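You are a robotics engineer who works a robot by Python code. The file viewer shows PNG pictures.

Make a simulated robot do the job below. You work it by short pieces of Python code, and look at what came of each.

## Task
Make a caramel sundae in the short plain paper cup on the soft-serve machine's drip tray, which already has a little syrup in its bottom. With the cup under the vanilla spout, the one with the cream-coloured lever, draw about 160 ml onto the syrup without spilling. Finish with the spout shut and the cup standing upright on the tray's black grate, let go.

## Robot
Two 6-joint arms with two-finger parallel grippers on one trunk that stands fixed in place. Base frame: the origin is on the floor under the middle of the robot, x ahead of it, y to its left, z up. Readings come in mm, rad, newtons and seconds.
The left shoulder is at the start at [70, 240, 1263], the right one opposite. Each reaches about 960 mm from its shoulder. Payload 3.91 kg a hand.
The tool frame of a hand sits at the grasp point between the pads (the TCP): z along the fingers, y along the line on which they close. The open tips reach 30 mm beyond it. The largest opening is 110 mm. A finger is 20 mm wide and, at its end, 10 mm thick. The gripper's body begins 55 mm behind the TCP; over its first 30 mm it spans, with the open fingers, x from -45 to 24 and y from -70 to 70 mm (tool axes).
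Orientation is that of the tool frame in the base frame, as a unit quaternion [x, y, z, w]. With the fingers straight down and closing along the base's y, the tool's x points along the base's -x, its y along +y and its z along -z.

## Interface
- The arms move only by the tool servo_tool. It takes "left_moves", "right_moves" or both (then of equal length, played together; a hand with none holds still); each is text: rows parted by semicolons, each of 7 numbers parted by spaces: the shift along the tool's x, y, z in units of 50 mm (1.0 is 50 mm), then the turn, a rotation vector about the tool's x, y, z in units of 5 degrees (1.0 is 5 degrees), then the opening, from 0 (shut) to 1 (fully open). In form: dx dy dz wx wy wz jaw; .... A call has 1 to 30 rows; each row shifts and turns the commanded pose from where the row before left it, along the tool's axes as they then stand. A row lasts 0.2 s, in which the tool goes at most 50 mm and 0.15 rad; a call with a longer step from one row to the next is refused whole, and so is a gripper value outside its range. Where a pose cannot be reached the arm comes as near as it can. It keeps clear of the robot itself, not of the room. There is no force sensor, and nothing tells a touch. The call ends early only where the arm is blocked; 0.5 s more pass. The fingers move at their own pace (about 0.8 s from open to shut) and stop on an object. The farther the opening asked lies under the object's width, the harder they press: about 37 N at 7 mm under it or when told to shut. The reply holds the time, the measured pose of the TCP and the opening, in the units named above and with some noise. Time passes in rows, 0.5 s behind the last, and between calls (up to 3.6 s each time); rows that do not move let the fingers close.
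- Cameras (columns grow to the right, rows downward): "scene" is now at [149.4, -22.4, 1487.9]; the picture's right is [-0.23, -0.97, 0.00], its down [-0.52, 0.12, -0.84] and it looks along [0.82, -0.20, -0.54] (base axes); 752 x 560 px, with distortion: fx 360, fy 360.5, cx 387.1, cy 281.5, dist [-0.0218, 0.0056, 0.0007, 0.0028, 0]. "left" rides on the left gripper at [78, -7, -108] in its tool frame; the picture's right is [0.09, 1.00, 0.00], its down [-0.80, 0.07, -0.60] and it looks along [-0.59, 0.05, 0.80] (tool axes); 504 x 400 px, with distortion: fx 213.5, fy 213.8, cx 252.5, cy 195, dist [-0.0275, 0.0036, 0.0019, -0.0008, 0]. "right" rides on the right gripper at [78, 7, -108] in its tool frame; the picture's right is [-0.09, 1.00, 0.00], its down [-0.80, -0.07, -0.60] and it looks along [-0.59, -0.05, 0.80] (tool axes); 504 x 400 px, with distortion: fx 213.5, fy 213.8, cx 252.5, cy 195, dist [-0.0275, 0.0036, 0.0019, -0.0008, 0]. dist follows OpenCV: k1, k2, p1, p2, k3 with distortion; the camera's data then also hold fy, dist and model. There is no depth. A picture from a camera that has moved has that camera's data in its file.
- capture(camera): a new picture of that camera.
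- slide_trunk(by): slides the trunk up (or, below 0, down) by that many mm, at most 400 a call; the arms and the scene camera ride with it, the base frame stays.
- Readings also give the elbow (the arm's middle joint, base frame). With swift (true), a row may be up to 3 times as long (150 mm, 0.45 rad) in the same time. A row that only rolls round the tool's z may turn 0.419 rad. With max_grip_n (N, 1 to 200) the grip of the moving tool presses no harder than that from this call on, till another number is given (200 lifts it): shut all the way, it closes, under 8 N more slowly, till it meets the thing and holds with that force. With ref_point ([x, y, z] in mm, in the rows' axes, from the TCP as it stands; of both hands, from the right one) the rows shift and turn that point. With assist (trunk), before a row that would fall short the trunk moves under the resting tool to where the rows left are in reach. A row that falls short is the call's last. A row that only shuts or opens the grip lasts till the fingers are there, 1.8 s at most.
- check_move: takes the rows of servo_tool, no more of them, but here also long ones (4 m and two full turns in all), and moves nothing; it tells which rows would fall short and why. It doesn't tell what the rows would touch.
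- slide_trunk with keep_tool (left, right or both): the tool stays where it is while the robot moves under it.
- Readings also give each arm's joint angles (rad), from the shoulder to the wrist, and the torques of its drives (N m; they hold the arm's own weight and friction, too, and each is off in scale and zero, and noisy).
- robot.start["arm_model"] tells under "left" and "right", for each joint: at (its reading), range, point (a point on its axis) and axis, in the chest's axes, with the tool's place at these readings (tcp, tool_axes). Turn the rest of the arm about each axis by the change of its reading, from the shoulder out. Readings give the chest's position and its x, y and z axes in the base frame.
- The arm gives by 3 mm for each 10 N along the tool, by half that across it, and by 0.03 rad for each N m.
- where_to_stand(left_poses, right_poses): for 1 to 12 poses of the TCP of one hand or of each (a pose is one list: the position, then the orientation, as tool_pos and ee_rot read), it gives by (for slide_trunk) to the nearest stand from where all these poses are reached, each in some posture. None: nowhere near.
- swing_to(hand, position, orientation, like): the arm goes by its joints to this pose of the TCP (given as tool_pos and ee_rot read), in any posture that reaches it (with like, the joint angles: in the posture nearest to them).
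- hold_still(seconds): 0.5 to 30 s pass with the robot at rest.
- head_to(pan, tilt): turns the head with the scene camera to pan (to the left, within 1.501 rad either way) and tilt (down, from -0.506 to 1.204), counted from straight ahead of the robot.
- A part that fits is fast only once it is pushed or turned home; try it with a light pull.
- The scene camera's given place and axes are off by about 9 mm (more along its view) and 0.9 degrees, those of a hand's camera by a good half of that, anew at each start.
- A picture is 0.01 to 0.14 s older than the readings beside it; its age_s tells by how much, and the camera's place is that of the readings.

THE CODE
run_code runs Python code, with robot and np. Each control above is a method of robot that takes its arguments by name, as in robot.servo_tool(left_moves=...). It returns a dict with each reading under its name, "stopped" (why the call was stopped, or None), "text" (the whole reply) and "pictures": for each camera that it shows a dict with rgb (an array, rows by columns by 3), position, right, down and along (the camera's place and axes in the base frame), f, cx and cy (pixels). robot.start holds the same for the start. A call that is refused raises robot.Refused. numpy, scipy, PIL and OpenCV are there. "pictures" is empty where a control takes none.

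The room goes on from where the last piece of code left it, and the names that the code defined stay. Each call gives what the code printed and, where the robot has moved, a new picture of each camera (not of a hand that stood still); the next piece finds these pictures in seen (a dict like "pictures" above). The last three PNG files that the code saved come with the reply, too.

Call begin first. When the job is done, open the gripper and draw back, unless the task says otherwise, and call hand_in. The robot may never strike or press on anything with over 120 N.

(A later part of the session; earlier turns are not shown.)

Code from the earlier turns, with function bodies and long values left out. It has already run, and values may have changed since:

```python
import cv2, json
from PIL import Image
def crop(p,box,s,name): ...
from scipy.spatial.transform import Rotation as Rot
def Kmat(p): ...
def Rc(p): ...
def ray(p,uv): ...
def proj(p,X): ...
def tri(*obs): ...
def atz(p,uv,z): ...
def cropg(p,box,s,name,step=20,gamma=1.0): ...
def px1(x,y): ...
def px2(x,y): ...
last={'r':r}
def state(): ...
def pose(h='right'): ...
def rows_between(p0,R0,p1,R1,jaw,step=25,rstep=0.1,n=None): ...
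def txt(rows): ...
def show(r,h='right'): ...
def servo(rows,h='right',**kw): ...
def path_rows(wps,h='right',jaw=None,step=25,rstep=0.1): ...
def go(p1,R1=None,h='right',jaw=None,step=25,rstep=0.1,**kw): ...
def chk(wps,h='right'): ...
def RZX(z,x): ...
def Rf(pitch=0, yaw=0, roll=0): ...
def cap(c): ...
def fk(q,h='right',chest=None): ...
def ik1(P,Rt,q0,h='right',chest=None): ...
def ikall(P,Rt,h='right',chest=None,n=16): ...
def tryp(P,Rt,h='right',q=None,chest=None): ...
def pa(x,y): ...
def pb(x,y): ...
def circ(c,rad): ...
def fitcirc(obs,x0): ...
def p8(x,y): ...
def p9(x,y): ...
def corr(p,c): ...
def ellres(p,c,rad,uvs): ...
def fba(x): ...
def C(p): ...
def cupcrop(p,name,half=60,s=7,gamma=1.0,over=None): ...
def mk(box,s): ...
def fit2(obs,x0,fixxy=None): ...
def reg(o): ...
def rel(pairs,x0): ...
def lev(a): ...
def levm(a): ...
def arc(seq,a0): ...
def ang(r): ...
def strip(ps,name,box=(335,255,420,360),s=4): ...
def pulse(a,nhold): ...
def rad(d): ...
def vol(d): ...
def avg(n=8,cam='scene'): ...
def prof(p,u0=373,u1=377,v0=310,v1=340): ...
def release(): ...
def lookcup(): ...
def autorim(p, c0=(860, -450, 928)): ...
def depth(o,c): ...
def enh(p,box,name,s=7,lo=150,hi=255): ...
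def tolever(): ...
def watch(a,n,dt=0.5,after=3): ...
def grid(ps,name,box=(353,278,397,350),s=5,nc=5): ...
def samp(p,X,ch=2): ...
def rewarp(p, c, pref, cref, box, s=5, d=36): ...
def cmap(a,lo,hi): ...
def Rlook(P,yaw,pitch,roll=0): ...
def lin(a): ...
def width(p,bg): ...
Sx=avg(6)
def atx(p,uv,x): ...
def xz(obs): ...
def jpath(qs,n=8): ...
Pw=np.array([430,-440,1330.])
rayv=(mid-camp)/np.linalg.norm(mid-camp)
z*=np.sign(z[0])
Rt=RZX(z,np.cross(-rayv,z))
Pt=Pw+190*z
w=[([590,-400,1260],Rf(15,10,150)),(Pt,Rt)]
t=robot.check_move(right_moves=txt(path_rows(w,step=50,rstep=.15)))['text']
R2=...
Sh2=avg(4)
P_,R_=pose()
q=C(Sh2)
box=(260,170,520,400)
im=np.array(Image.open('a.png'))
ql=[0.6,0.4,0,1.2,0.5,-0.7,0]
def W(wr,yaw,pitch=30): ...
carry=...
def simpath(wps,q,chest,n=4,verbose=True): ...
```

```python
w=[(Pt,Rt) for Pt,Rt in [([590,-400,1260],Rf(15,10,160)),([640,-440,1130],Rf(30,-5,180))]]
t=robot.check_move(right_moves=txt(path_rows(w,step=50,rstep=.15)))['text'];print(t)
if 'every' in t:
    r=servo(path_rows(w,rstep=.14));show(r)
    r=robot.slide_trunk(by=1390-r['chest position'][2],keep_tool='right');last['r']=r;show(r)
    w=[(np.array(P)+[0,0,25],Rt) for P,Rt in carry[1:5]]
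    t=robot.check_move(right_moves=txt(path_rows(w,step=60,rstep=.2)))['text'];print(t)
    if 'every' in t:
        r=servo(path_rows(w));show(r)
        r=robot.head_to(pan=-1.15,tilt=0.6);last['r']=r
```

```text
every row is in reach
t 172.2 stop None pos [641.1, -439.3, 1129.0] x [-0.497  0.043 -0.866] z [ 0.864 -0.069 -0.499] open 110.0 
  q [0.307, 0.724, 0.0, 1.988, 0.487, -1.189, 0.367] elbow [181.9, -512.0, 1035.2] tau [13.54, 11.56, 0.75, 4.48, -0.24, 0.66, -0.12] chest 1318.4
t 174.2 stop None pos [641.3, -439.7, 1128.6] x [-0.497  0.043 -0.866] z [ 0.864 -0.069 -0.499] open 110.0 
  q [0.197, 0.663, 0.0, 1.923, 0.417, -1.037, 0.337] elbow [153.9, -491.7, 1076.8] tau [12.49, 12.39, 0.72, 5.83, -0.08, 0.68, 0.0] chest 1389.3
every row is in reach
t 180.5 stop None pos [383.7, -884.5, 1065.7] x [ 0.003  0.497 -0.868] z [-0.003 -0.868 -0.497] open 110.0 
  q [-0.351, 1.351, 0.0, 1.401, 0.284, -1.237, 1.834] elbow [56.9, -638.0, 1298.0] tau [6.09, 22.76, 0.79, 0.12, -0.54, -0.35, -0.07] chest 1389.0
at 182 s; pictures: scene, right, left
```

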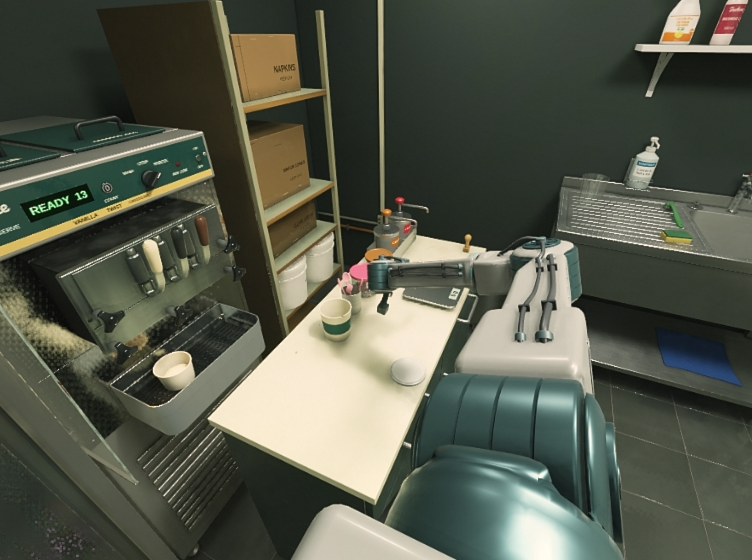

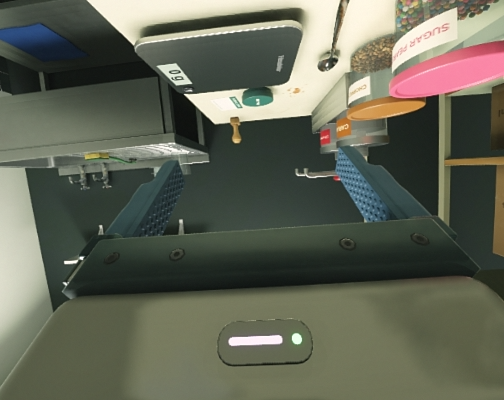

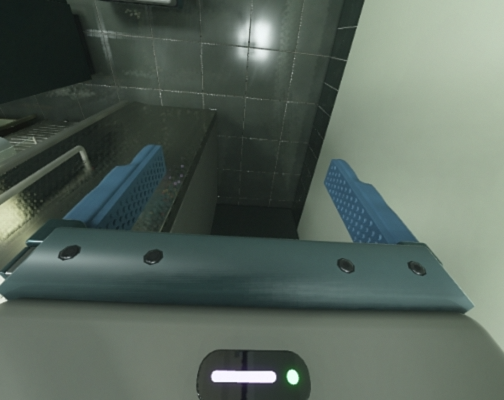

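```python
K1=avg(3,'right')
P,Rt=W([345,-850,1140],-85,45);tryp(P,Rt)
go(P,Rt);K2=avg(3,'right')
cropg(K1,(110,0,350,130),4,'a.png',gamma=.8);cropg(K2,(60,0,420,180),3,'b.png',gamma=.8)
```

```text
[ 356.709 -983.839 1005.65 ] [-0.062  1.208  0.     0.897  0.561 -0.864  1.213] 0.0 elbow [  82. -626. 1242.] wrist [ 345. -850. 1140.]
t 183.3 stop None pos [357.1, -983.5, 1002.9] x [-0.059  0.704 -0.708] z [ 0.06  -0.705 -0.707] open 110.0 
  q [-0.065, 1.208, 0.0, 0.895, 0.564, -0.862, 1.216] elbow [81.3, -625.4, 1244.5] tau [6.64, 25.43, 0.75, 1.02, -0.45, 0.23, -0.09] chest 1388.9
at 183 s; pictures: scene, right, a.png, b.png
```

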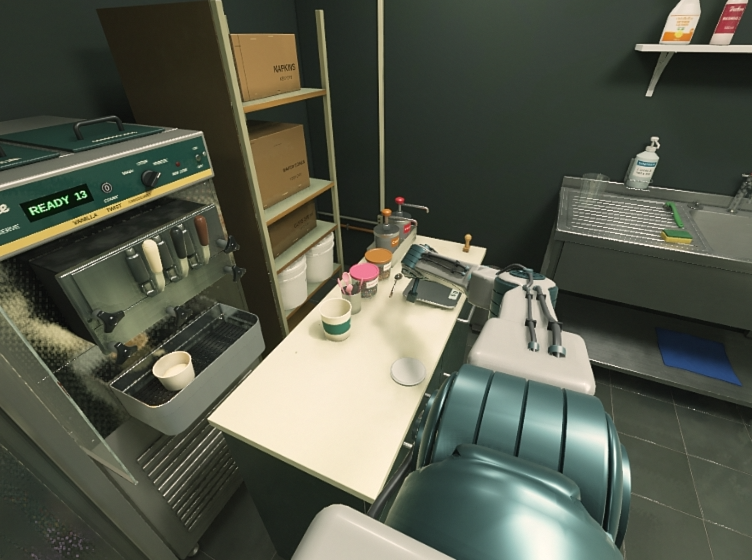

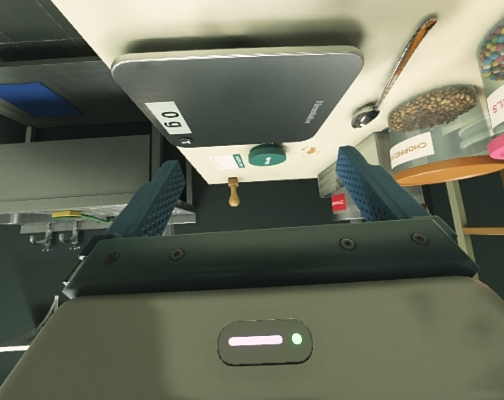

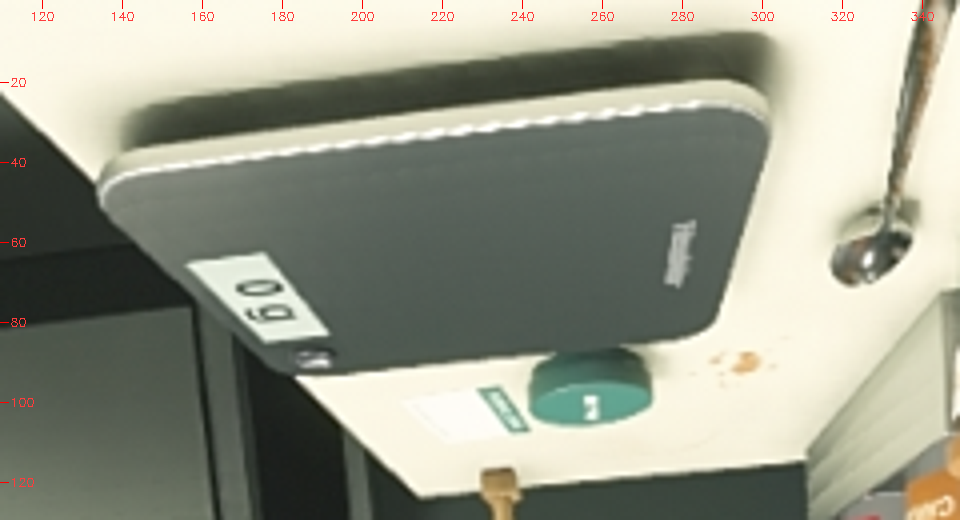

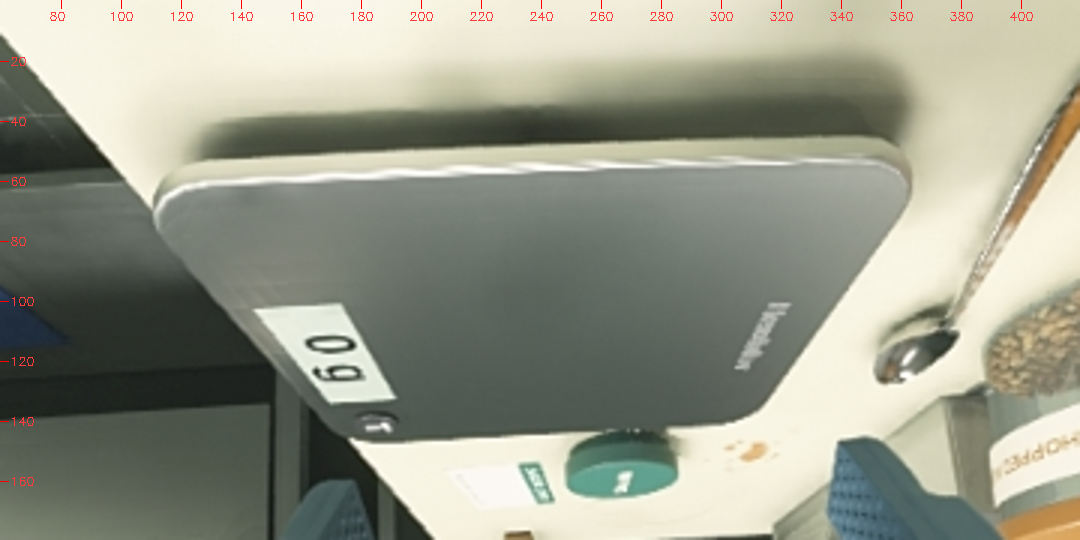

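```python
k1,k2=mk((110,0),4),mk((60,0),3)
for nm,a,b in (('d1',(186,262),(254,309)),('d2',(265,252),(341,303)),('d3',(331,335),(397,399)),('d4',(266,342),(332,402)),('logo a',(684,221),(780,303)),('logo b',(672,286),(741,369)),('T',(315,359),(377,424)),('stain',(745,362),(752,451))):
    print(nm,*tri((C(K1),k1(*a)),(C(K2),k2(*b))))
for uv in ((200,186),(840,160),(400,441),(740,421),(160,215),(908,185)): print(atz(C(K2),k2(*uv),920))
print(atz(C(K2),k2(160,215),900),atz(C(K2),k2(5,35),900),atz(C(K2),k2(430,538),900))
```

```text
d1 [  260.492 -1036.218   911.203] [0.1, 0.1]
d2 [  287.86  -1032.933   912.904] [0.1, 0.1]
d3 [  289.626 -1091.133   915.767] [0.3, 0.3]
d4 [  264.3   -1091.251   915.535] [0.5, 0.5]
logo a [  419.186 -1031.308   919.319] [0.8, 0.8]
logo b [  417.889 -1069.997   920.66 ] [0.4, 0.4]
T [  273.212 -1121.467   911.861] [0.4, 0.4]
stain [  466.989 -1215.118   898.005] [0.4, 0.4]
[ 276.308 -978.59   920.   ]
[ 415.023 -977.994  920.   ]
[  283.12  -1122.603   920.   ]
[  431.161 -1119.151   920.   ]
[ 263.172 -986.186  920.   ]
[ 434.617 -985.677  920.   ]
[  247.916 -1009.32    900.   ] [ 247.499 -960.857  900.   ] [  244.827 -1375.362   900.   ]
at 183 s; pictures: none, as the robot has not moved
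```

```python
kx=mk((312,194),5)
for nm,a,b,c in (('d1',(186,262),(254,309),(657,497)),('d2',(265,252),(341,303),(617,487)),('d3',(331,335),(397,399),(643,441)),('logo a',(684,221),(780,303),(420,449)),('logo b',(672,286),(741,369),(447,419)),('stain',(745,362),(752,451),(446,346))):
    print(nm,*tri((C(K1),k1(*a)),(C(K2),k2(*b)),(C(Sx),kx(*c))))
w=[(np.array(P)+[0,0,20],Rt) for P,Rt in carry[4:0:-1]]+[([700,-450,1030],Rf(30,0,180))]
t=robot.check_move(right_moves=txt(path_rows(w,step=70,rstep=.25)))['text'];print(t)
if 'every' in t:
    r=servo(path_rows(w));show(r)
    r=robot.slide_trunk(by=1345-r['chest position'][2],keep_tool='right');last['r']=r;show(r)
    r=robot.head_to(pan=-0.55,tilt=0.62);last['r']=r
```

```text
d1 [  270.219 -1014.855   921.837] [0.6, 3.1, 3.6]
d2 [  294.387 -1014.085   922.787] [0.0, 2.4, 2.4]
d3 [  294.071 -1074.043   922.83 ] [0.2, 1.4, 1.4]
logo a [  418.856 -1023.25    921.553] [1.2, 3.8, 5.0]
logo b [  416.237 -1059.506   924.198] [0.8, 2.5, 2.8]
stain [  463.809 -1197.612   904.197] [0.4, 2.6, 2.4]
every row is in reach
t 189.9 stop None pos [696.8, -446.8, 1036.0] x [-0.5    0.004 -0.866] z [ 0.866  0.002 -0.5  ] open 110.0 
  q [0.253, 0.517, 0.0, 1.602, 0.506, -0.799, 0.023] elbow [179.7, -444.9, 1049.1] tau [14.44, 10.11, 0.52, 6.56, 0.16, 0.71, -0.09] chest 1388.8
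t 191.3 stop None pos [696.4, -447.0, 1035.6] x [-0.5    0.004 -0.866] z [ 0.866  0.002 -0.5  ] open 110.0 
  q [0.283, 0.55, 0.0, 1.663, 0.511, -0.885, 0.065] elbow [187.9, -457.0, 1021.3] tau [14.23, 10.48, 0.75, 6.68, 0.08, 0.95, -0.12] chest 1349.5
at 193 s; pictures: scene, right, left
```

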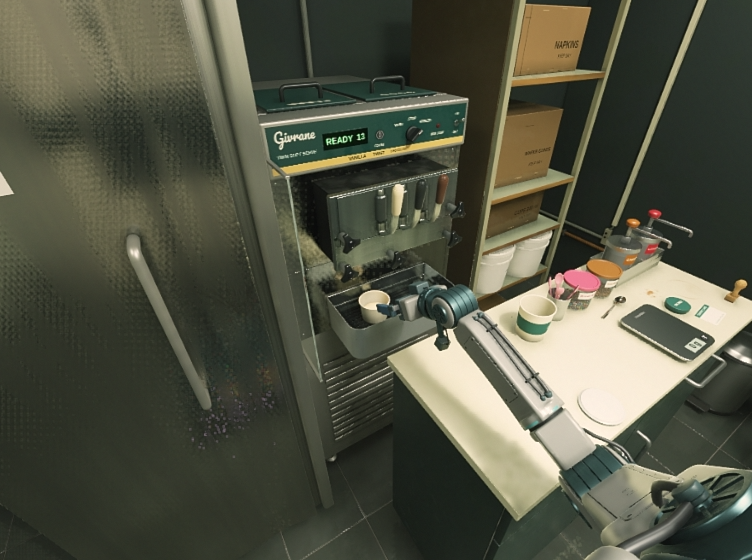

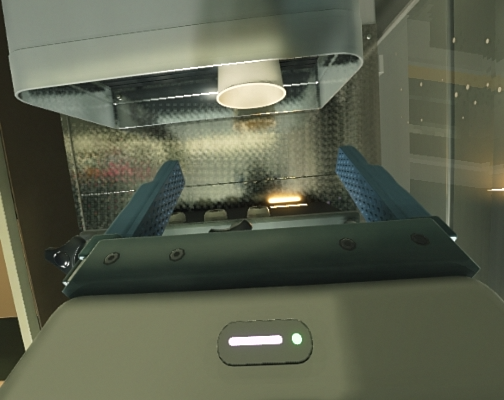

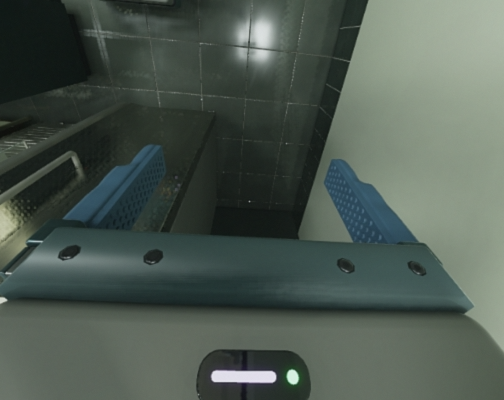

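```python
RC=Rf(30,0,180)
go([770,-450,1000],RC,step=15);go([800,-450,975],RC,step=10)
M1=avg(3,'right');P_,R_=pose();q=C(M1)
box=(150,40,370,230);cropg(M1,box,4.5,'a.png',gamma=.8)
im=np.array(Image.open('a.png'))
for X,col in ((circ([860.3,-450,927],46)[::10],(0,90,255)),(np.array([[764,y,932] for y in range(-520,-380,5)]),(255,0,0)),(P_+R_.apply([[10,-55,30],[10,55,30],[-10,55,30],[-10,-55,30]]),(0,255,0))):
    for u,v in (proj(q,X)-box[:2]+.5)*4.5: cv2.circle(im,(int(u),int(v)),2,col,-1)
Image.fromarray(im).save('a.png')
cropg(cap('scene'),(320,240,480,380),6,'b.png',gamma=.7)
```

```text
t 195.2 stop None pos [770.7, -450.8, 998.6] x [-0.498  0.002 -0.867] z [ 0.867  0.003 -0.498] open 110.0 
  q [0.457, 0.429, 0.0, 1.346, 0.518, -0.777, -0.131] elbow [251.9, -411.9, 1022.4] tau [18.47, 9.08, 0.92, 7.46, 0.33, 0.9, -0.14] chest 1349.9
t 196.5 stop None pos [800.3, -450.1, 976.4] x [-0.504 -0.004 -0.864] z [ 0.864 -0.002 -0.504] open 110.0 
  q [0.529, 0.382, 0.0, 1.187, 0.522, -0.707, -0.218] elbow [278.0, -389.9, 1031.9] tau [19.84, 7.83, 1.04, 7.85, 0.16, 0.87, -0.08] chest 1349.9
at 197 s; pictures: scene, right, a.png, b.png
```

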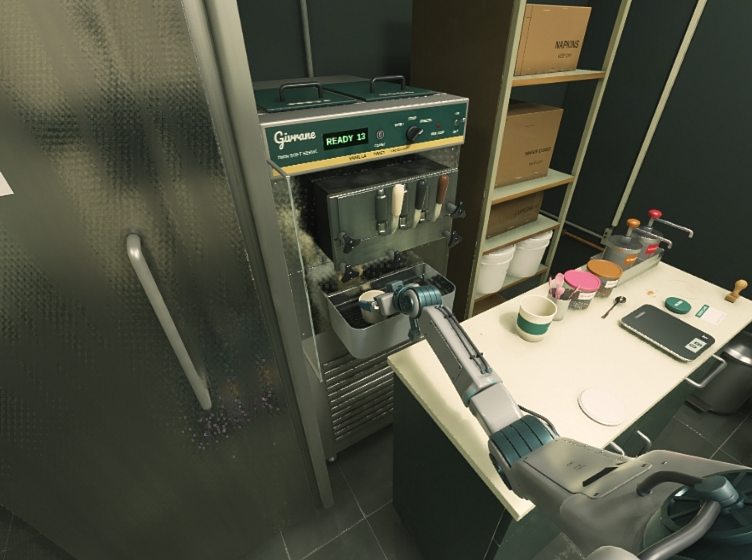

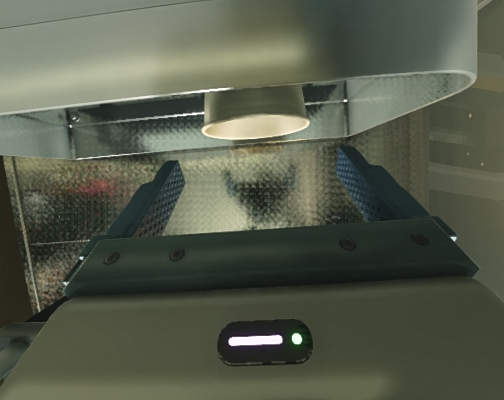

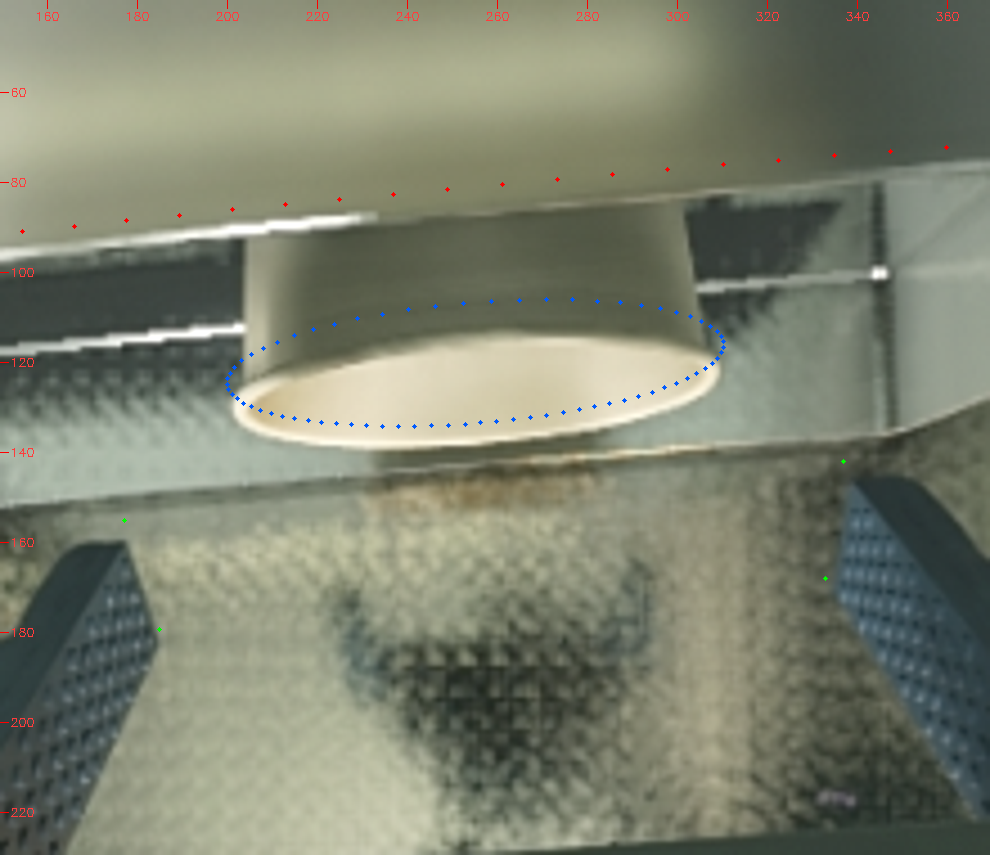

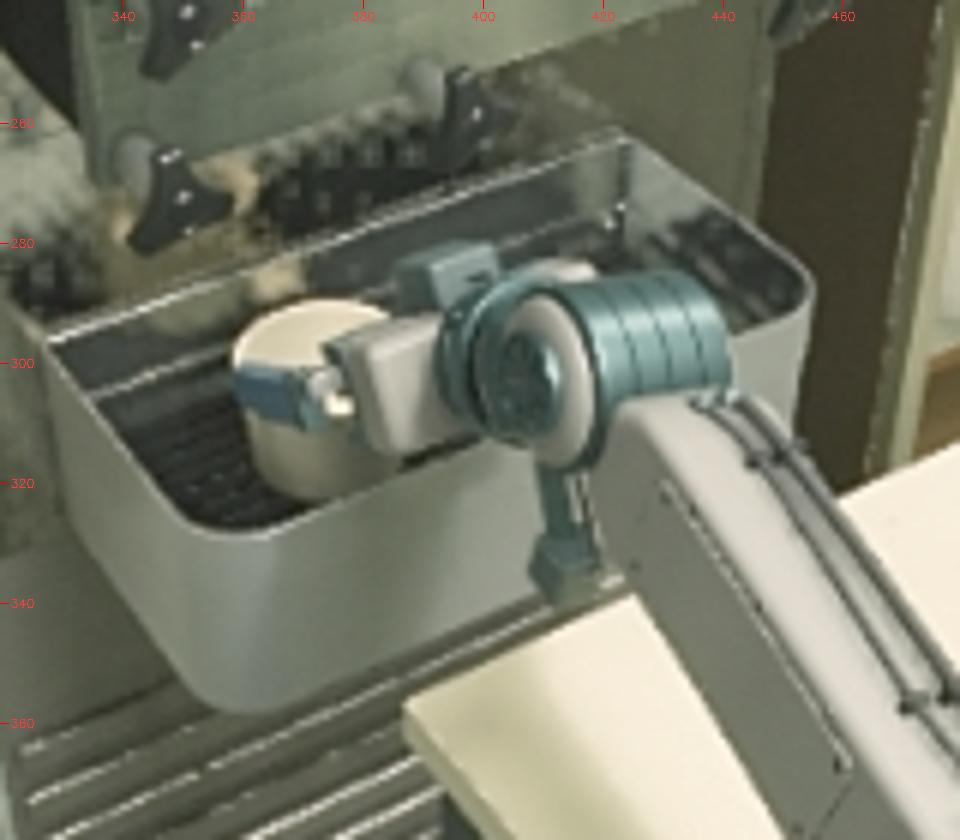

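```python
go([835,-450,948],RC,step=8);M2=cap('right')
go([855,-450,923],RC,step=8)
cropg(cap('scene'),(320,240,480,380),6,'b.png',gamma=.7)
Image.fromarray(M2['rgb']).save('a.png')
```

```text
t 198.3 stop None pos [833.8, -450.0, 947.2] x [-0.496 -0.001 -0.868] z [ 0.868 -0.002 -0.496] open 110.0 
  q [0.628, 0.339, 0.0, 0.953, 0.583, -0.583, -0.36] elbow [311.4, -376.3, 1049.8] tau [21.14, 7.07, 1.13, 8.21, 0.33, 0.8, -0.11] chest 1349.9
t 199.7 stop None pos [855.0, -449.4, 922.5] x [-0.501  0.    -0.865] z [ 0.865  0.004 -0.501] open 110.0 
  q [0.717, 0.312, 0.0, 0.747, 0.67, -0.492, -0.503] elbow [340.6, -368.1, 1071.6] tau [23.06, 6.23, 1.08, 7.68, 0.29, 0.7, -0.12] chest 1350.1
at 200 s; pictures: scene, right, b.png, a.png
```

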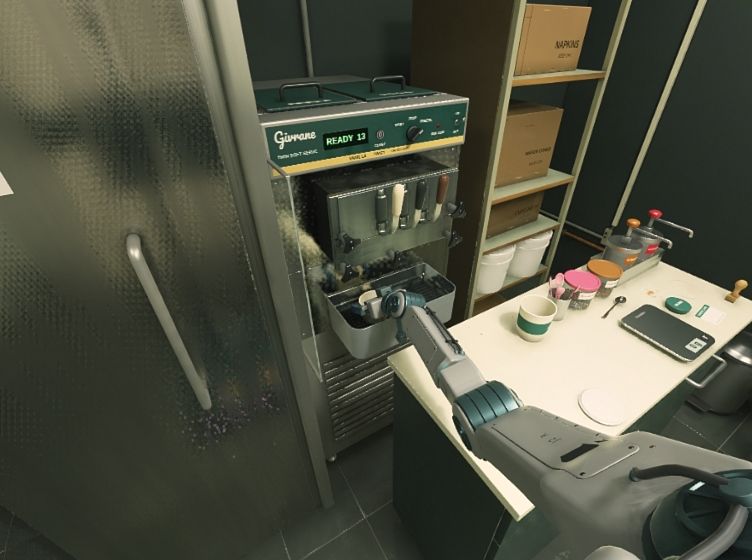

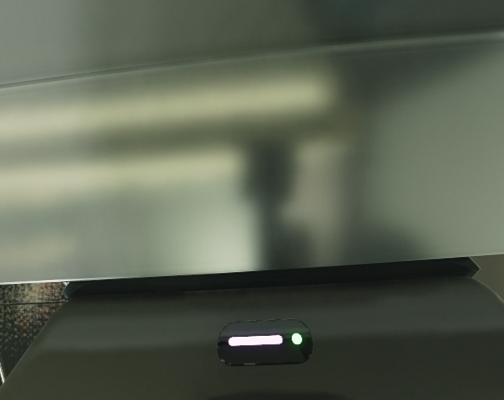

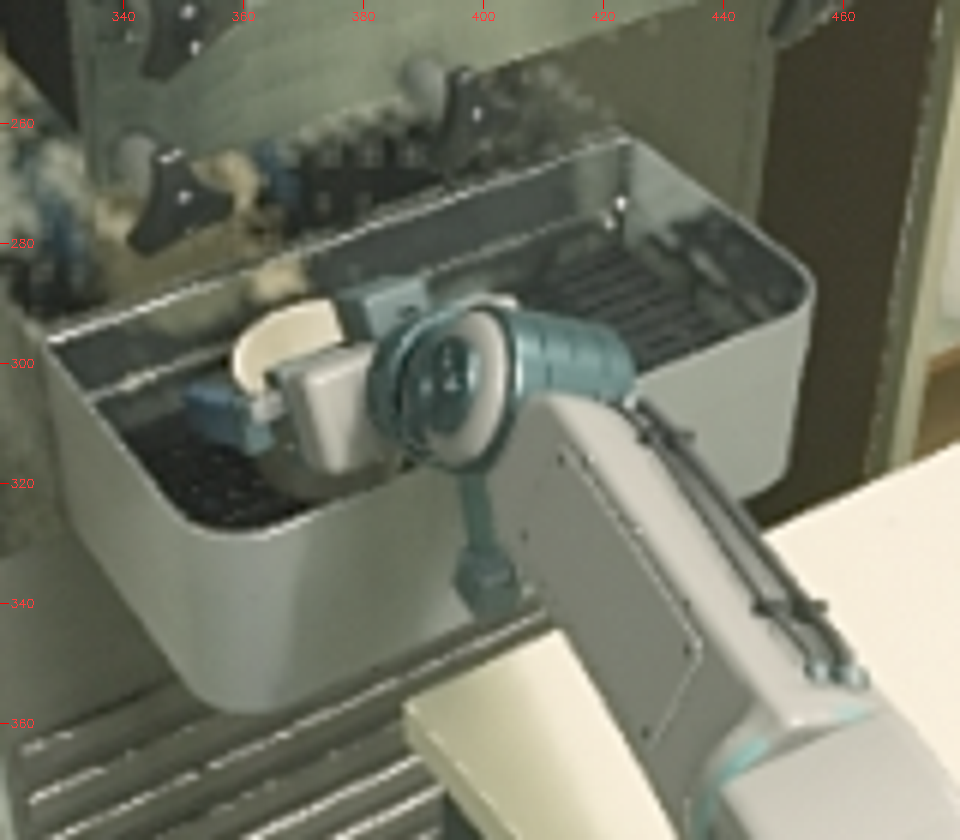

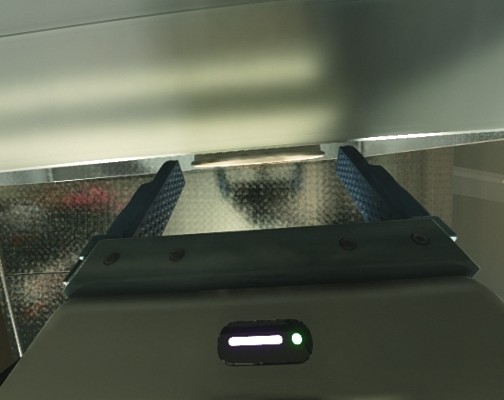

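```python
r=servo([[0,0,0,0,0,0,0.0]]*3,max_grip_n=6);show(r)
r=robot.hold_still(seconds=1.0);last['r']=r;show(r)
PG,RGc=pose()
cropg(cap('scene'),(320,240,480,380),6,'a.png',gamma=.7)
if 78<r['right_opening']<96:
    go(PG+[0,0,25],RC,step=5)
    cropg(cap('scene'),(320,240,480,380),6,'b.png',gamma=.7)
```

```text
t 202.8 stop None pos [854.9, -449.0, 922.6] x [-0.504  0.001 -0.864] z [ 0.864  0.002 -0.504] open 78.9 
  q [0.717, 0.311, 0.0, 0.745, 0.667, -0.494, -0.501] elbow [345.2, -366.9, 1067.0] tau [21.19, 5.48, 0.86, 7.55, 0.18, 0.36, -0.08] chest 1350.6
t 203.8 stop None pos [855.4, -449.2, 922.3] x [-0.504 -0.001 -0.864] z [ 0.864  0.005 -0.504] open 73.5 
  q [0.717, 0.311, 0.0, 0.745, 0.663, -0.496, -0.499] elbow [340.9, -362.6, 1069.9] tau [22.29, 6.01, 0.61, 7.28, 0.29, 0.59, -0.09] chest 1350.6
at 204 s; pictures: scene, right, a.png
```

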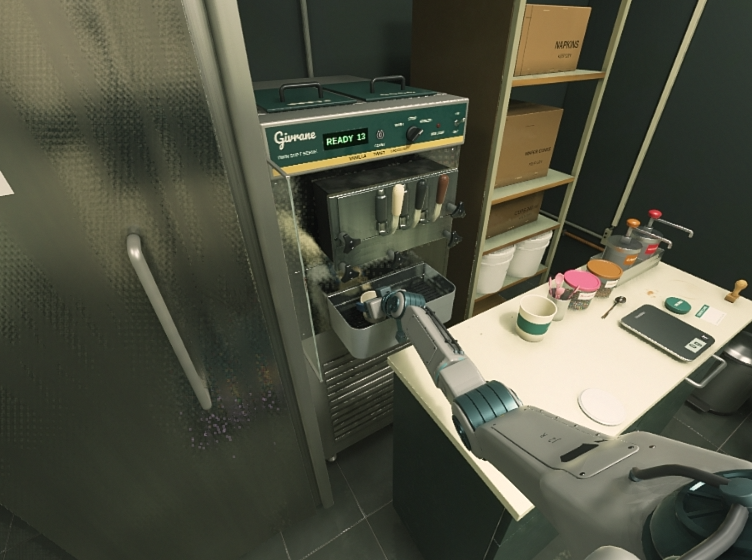

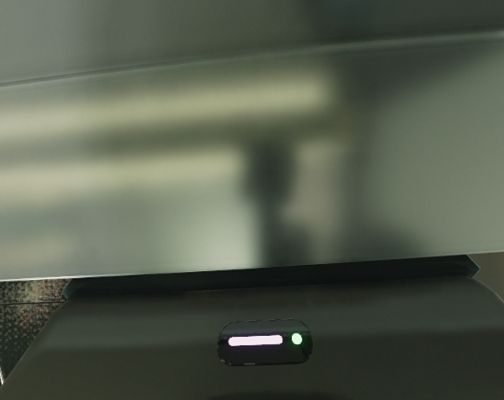

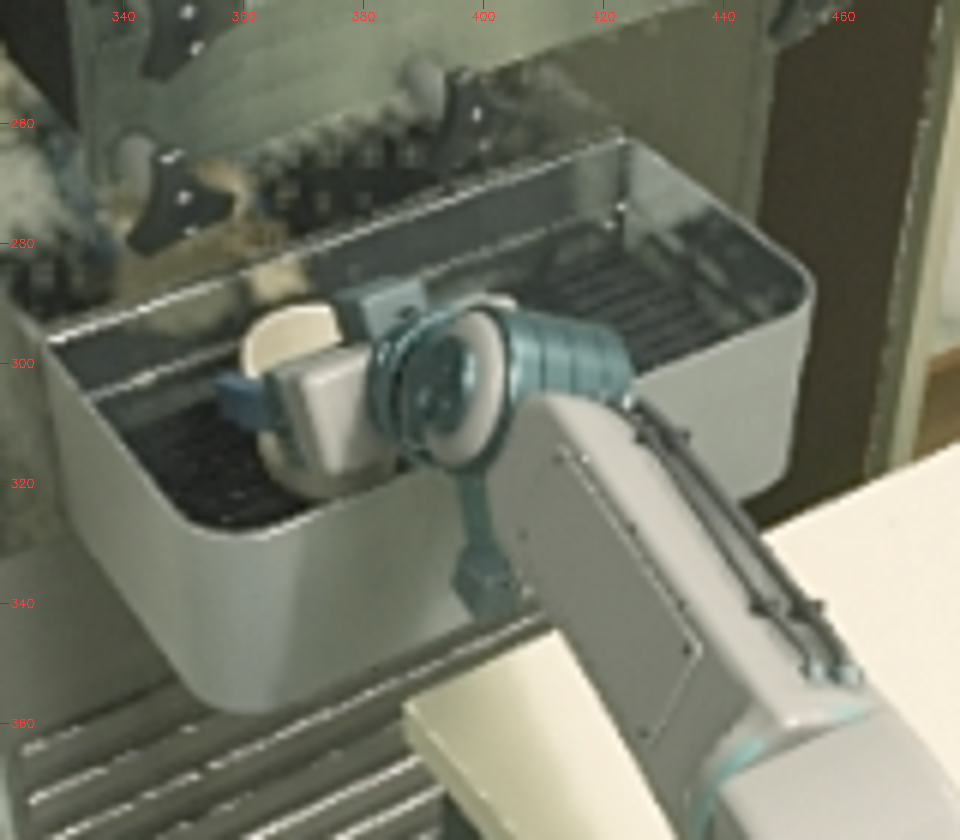

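```python
r=servo([[0,0,0,0,0,0,0.72]]*3);show(r)
r=robot.hold_still(seconds=1.0);last['r']=r;print(r['right_opening'])
a=cap('scene')
go(PG+[0,0,20],RC,step=4);b=cap('scene')
r=robot.hold_still(seconds=1.0);last['r']=r;print(r['right_opening']);c=cap('scene')
strip([a,b,c],'a.png',(345,270,400,335),7)
```

```text
t 205.6 stop None pos [854.9, -449.7, 922.1] x [-0.506 -0.002 -0.862] z [ 0.862  0.001 -0.506] open 79.7 
  q [0.714, 0.312, 0.0, 0.752, 0.656, -0.499, -0.492] elbow [339.1, -364.9, 1064.4] tau [23.73, 6.82, 1.0, 8.52, 0.47, 0.95, -0.1] chest 1350.6
79.7
t 209.4 stop None pos [854.6, -448.5, 943.9] x [-0.498 -0.    -0.867] z [ 0.867 -0.004 -0.498] open 80.7 
  q [0.702, 0.318, 0.0, 0.826, 0.597, -0.541, -0.415] elbow [336.1, -368.6, 1064.6] tau [20.89, 5.76, 0.76, 6.92, 0.22, 0.47, -0.1] chest 1349.5
79.1
at 210 s; pictures: scene, right, a.png
```

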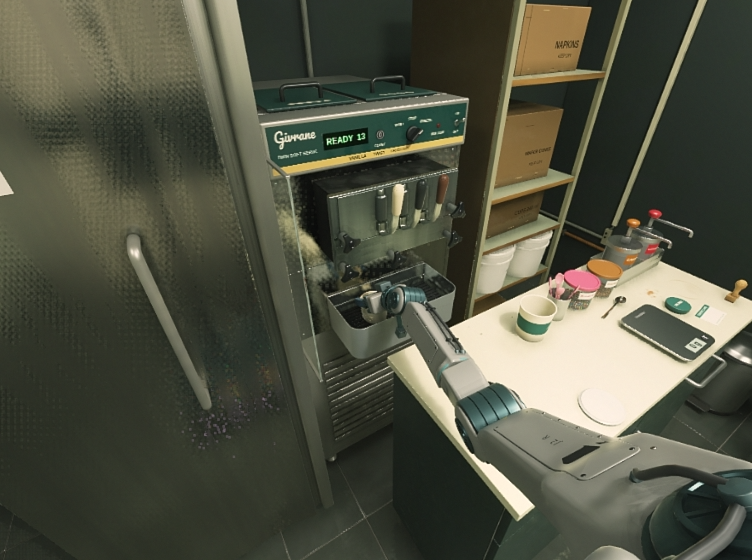

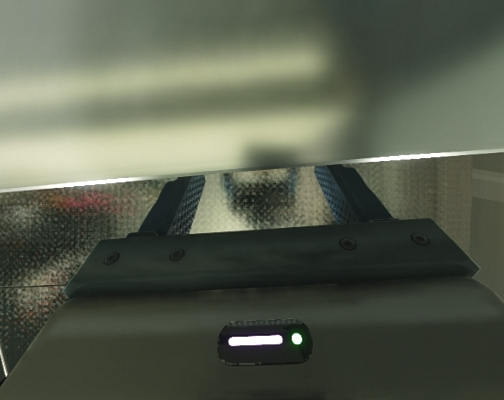

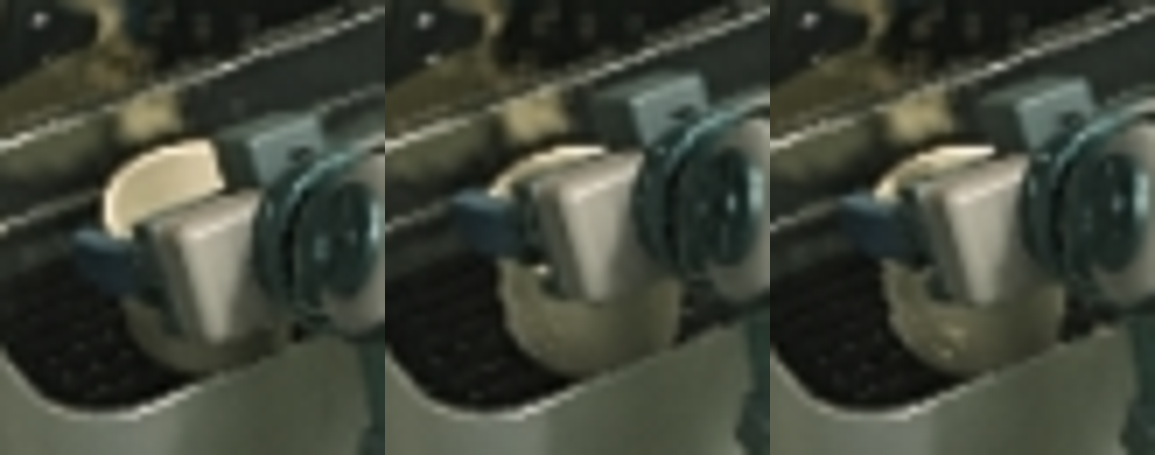

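```python
r=servo([[0,0,0,0,0,0,1.0]]*2);print(r['right_opening'])
go([830,-450,965],RC,step=8);go([790,-450,990],RC,step=10);N1=avg(3,'right')
go([700,-470,1040],RC);N2=avg(3,'right');Sn=avg(4)
cropg(N1,(150,20,370,200),4.5,'a.png',gamma=.8);cupcrop(Sn,'b.png',half=35,s=12)
```

```text
110.0
t 213.1 stop None pos [828.8, -450.1, 964.9] x [-0.498 -0.002 -0.867] z [ 0.867  0.001 -0.498] open 110.0 
  q [0.613, 0.351, 0.0, 1.028, 0.552, -0.642, -0.307] elbow [307.6, -381.5, 1047.6] tau [20.56, 7.86, 0.85, 8.13, 0.38, 0.64, -0.11] chest 1349.5
t 214.8 stop None pos [788.9, -450.5, 991.8] x [-0.5   -0.003 -0.866] z [ 0.866  0.002 -0.5  ] open 110.0 
  q [0.506, 0.401, 0.0, 1.257, 0.52, -0.745, -0.185] elbow [270.6, -400.5, 1029.2] tau [19.3, 8.35, 0.72, 7.49, 0.29, 0.7, -0.14] chest 1349.5
t 216.3 stop None pos [701.3, -470.6, 1038.1] x [-0.498  0.004 -0.867] z [ 0.867  0.002 -0.498] open 110.0 
  q [0.298, 0.593, 0.0, 1.62, 0.574, -0.857, 0.037] elbow [188.4, -469.1, 1033.0] tau [14.23, 12.09, 0.85, 6.67, 0.18, 0.89, -0.03] chest 1349.4
b.png (339, 267, 409, 337)
at 216 s; pictures: scene, right, a.png, b.png
```

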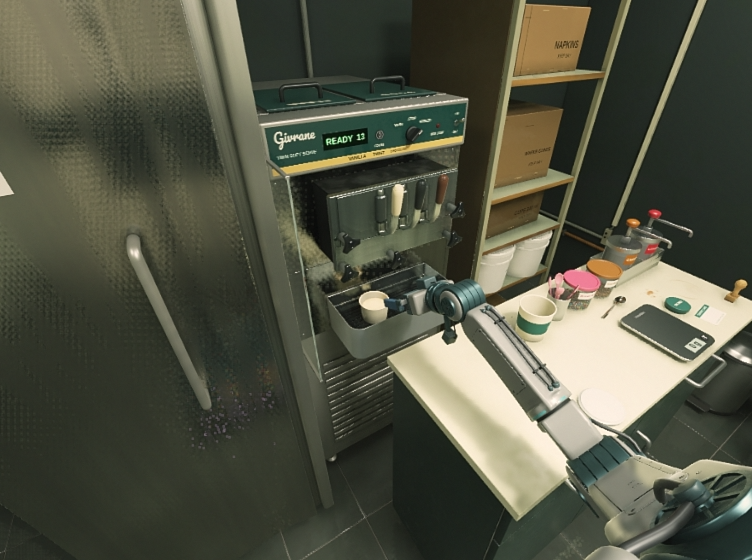

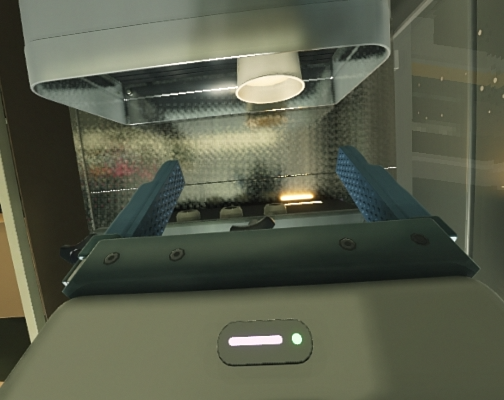

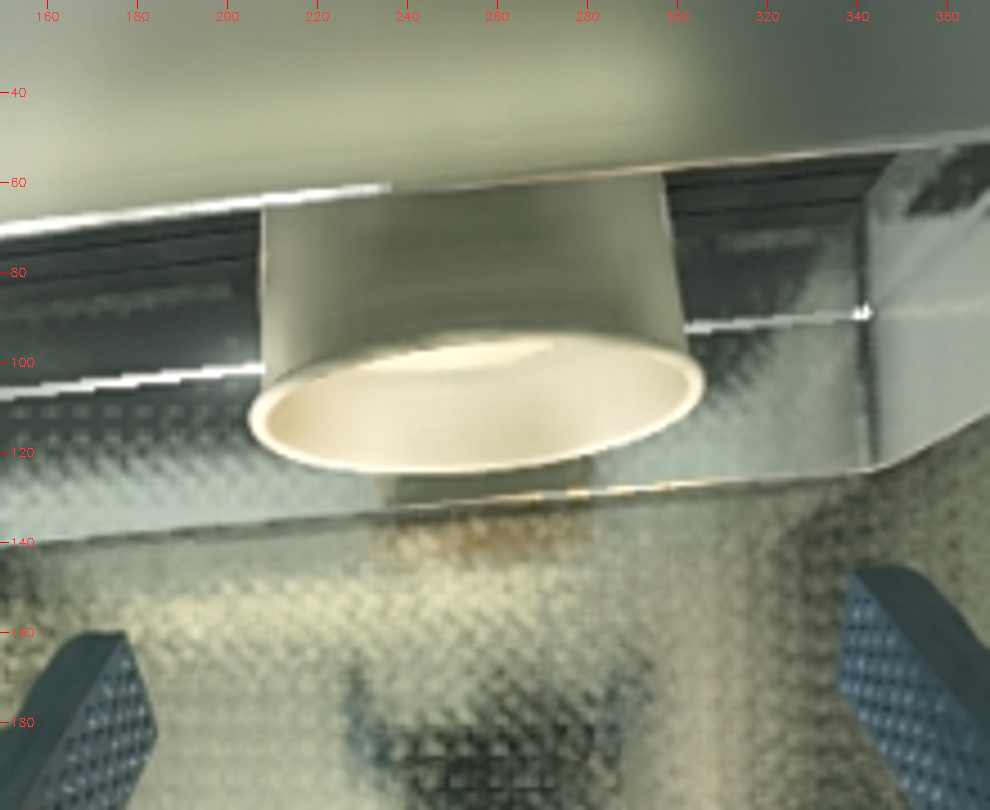

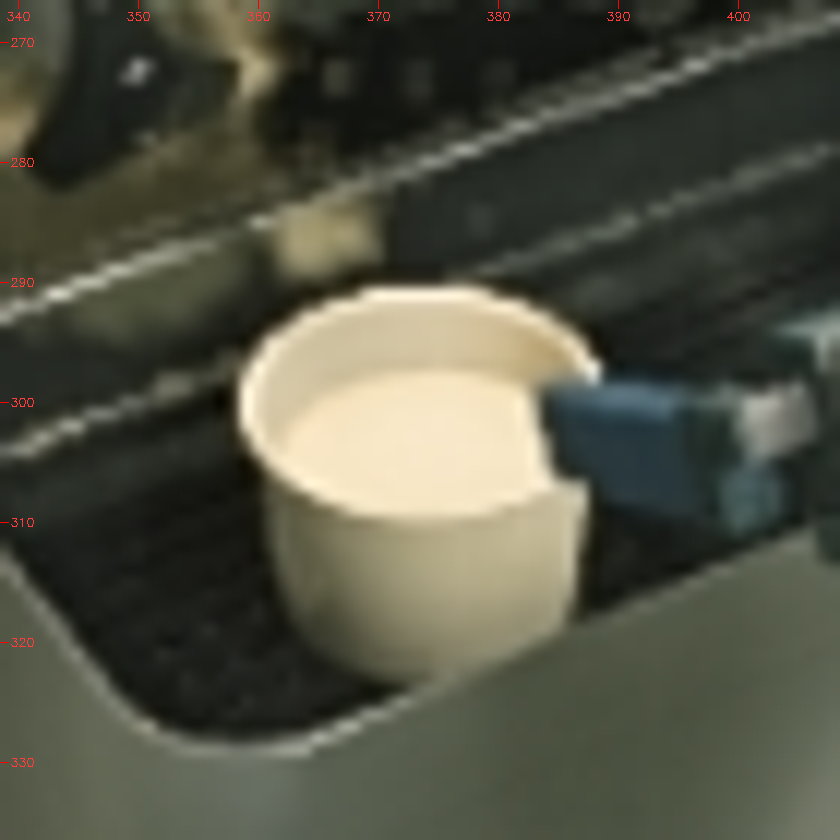

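```python
U1=([750,-450,1025],Rf(10,0,25));U3=([795,-455,1000],Rf(15,5,25))
w=[([660,-455,1080],Rf(25,0,180)),([660,-455,1080],Rf(20,0,100)),([670,-455,1070],Rf(15,0,25)),U1,U3]
simpath([pose()]+w,last['r']['right_joint angles'],1349,n=2)
t=robot.check_move(right_moves=txt(path_rows(w,step=60,rstep=.25)))['text'];print(t)
if 'every' in t:
    servo(path_rows(w[:4],rstep=.14));show(last['r']);J1=avg(6,'right')
    go(*U3,step=15);J3=avg(6,'right')
    bj1=cupcrop(J1,'a.png');bj3=cupcrop(J3,'b.png')
```

```text
[ 681. -463. 1059.] [ 0.25  0.63  0.    1.72  0.55 -0.85  0.12] 0.0 [ 170. -483. 1033.]
[ 660. -455. 1080.] [ 0.19  0.68  0.    1.82  0.52 -0.83  0.21] 0.0 [ 151. -498. 1040.]
[ 660. -455. 1080.] [ 0.18  0.67  0.    1.82  0.47 -0.78 -0.46] 0.0 [ 146. -496. 1037.]
[ 660. -455. 1080.] [ 0.16  0.68  0.    1.82  0.48 -0.71 -1.16] 0.0 [ 140. -498. 1037.]
[ 665. -455. 1075.] [ 0.15  0.65  0.    1.8   0.44 -0.65 -1.81] 0.0 [ 140. -489. 1030.]
[ 670. -455. 1070.] [ 0.15  0.64  0.    1.76  0.45 -0.58 -2.5 ] 0.0 [ 139. -484. 1026.]
[ 710. -452. 1048.] [ 0.24  0.53  0.    1.6   0.5  -0.48 -2.67] 0.0 [ 173. -449. 1011.]
[ 750. -450. 1025.] [ 0.33  0.45  0.    1.43  0.61 -0.37 -2.88] 0.0 [ 207. -419. 1006.]
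[ 772. -452. 1012.] [ 0.39  0.43  0.    1.33  0.7  -0.42 -3.  ] 0.027 [ 231. -412. 1013.]
[ 795. -455. 1000.] [ 0.46  0.4   0.    1.25  0.66 -0.47 -3.  ] 0.089 [ 254. -402. 1020.]
right hand would fall short: row 17 (row 17: joint 6 at its end (1 is at the shoulder); short by 27.0 mm and 0.07 rad; another posture of the arm reaches the last pose; with assist the robot looks for a place from which the rows are in reach)
at 216 s; pictures: scene
```

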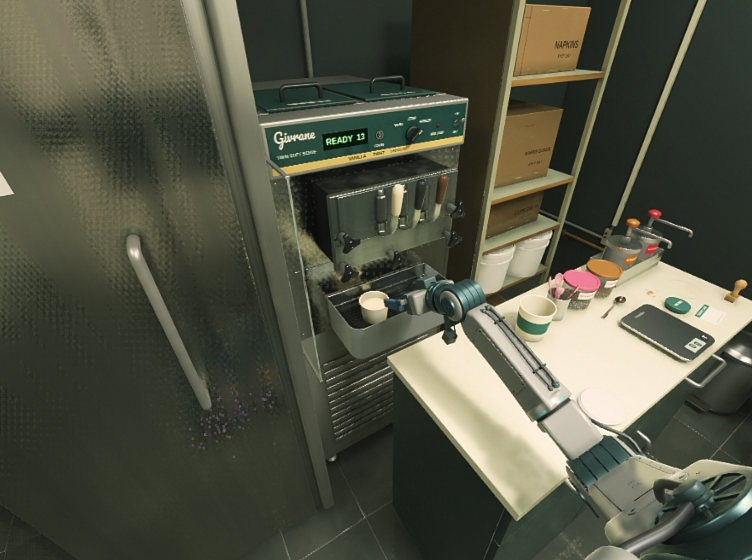

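```python
U1=([750,-450,1025],Rf(10,0,30));U3=([790,-455,1000],Rf(16,-3,32))
w=[([660,-455,1080],Rf(25,0,180)),([660,-455,1080],Rf(20,0,100)),([670,-455,1070],Rf(15,0,30)),U1,U3]
t=robot.check_move(right_moves=txt(path_rows(w,step=60,rstep=.25)))['text'];print(t)
if 'every' in t:
    servo(path_rows(w[:4],rstep=.14));show(last['r']);J1=avg(6,'right')
    go(*U3,step=15);J3=avg(6,'right')
    bj1=cupcrop(J1,'a.png');bj3=cupcrop(J3,'b.png')
```

```text
every row is in reach
t 222.1 stop None pos [751.8, -448.8, 1026.0] x [ 0.155 -0.499  0.852] z [ 0.984 -0.002 -0.18 ] open 110.0 
  q [0.323, 0.456, 0.0, 1.438, 0.592, -0.386, -2.772] elbow [204.2, -418.9, 1004.8] tau [16.26, 9.35, 0.91, 7.29, 0.09, 0.94, -0.06] chest 1349.8
t 223.5 stop None pos [788.1, -454.3, 998.8] x [ 0.202 -0.546  0.813] z [ 0.961 -0.047 -0.271] open 110.0 
  q [0.435, 0.396, 0.0, 1.271, 0.52, -0.433, -2.738] elbow [247.5, -398.6, 1016.3] tau [18.27, 8.21, 0.89, 7.86, 0.12, 0.83, -0.08] chest 1349.8
a.png (236, 118, 356, 238)
b.png (225, 119, 345, 239)
at 223 s; pictures: scene, right, a.png, b.png
```

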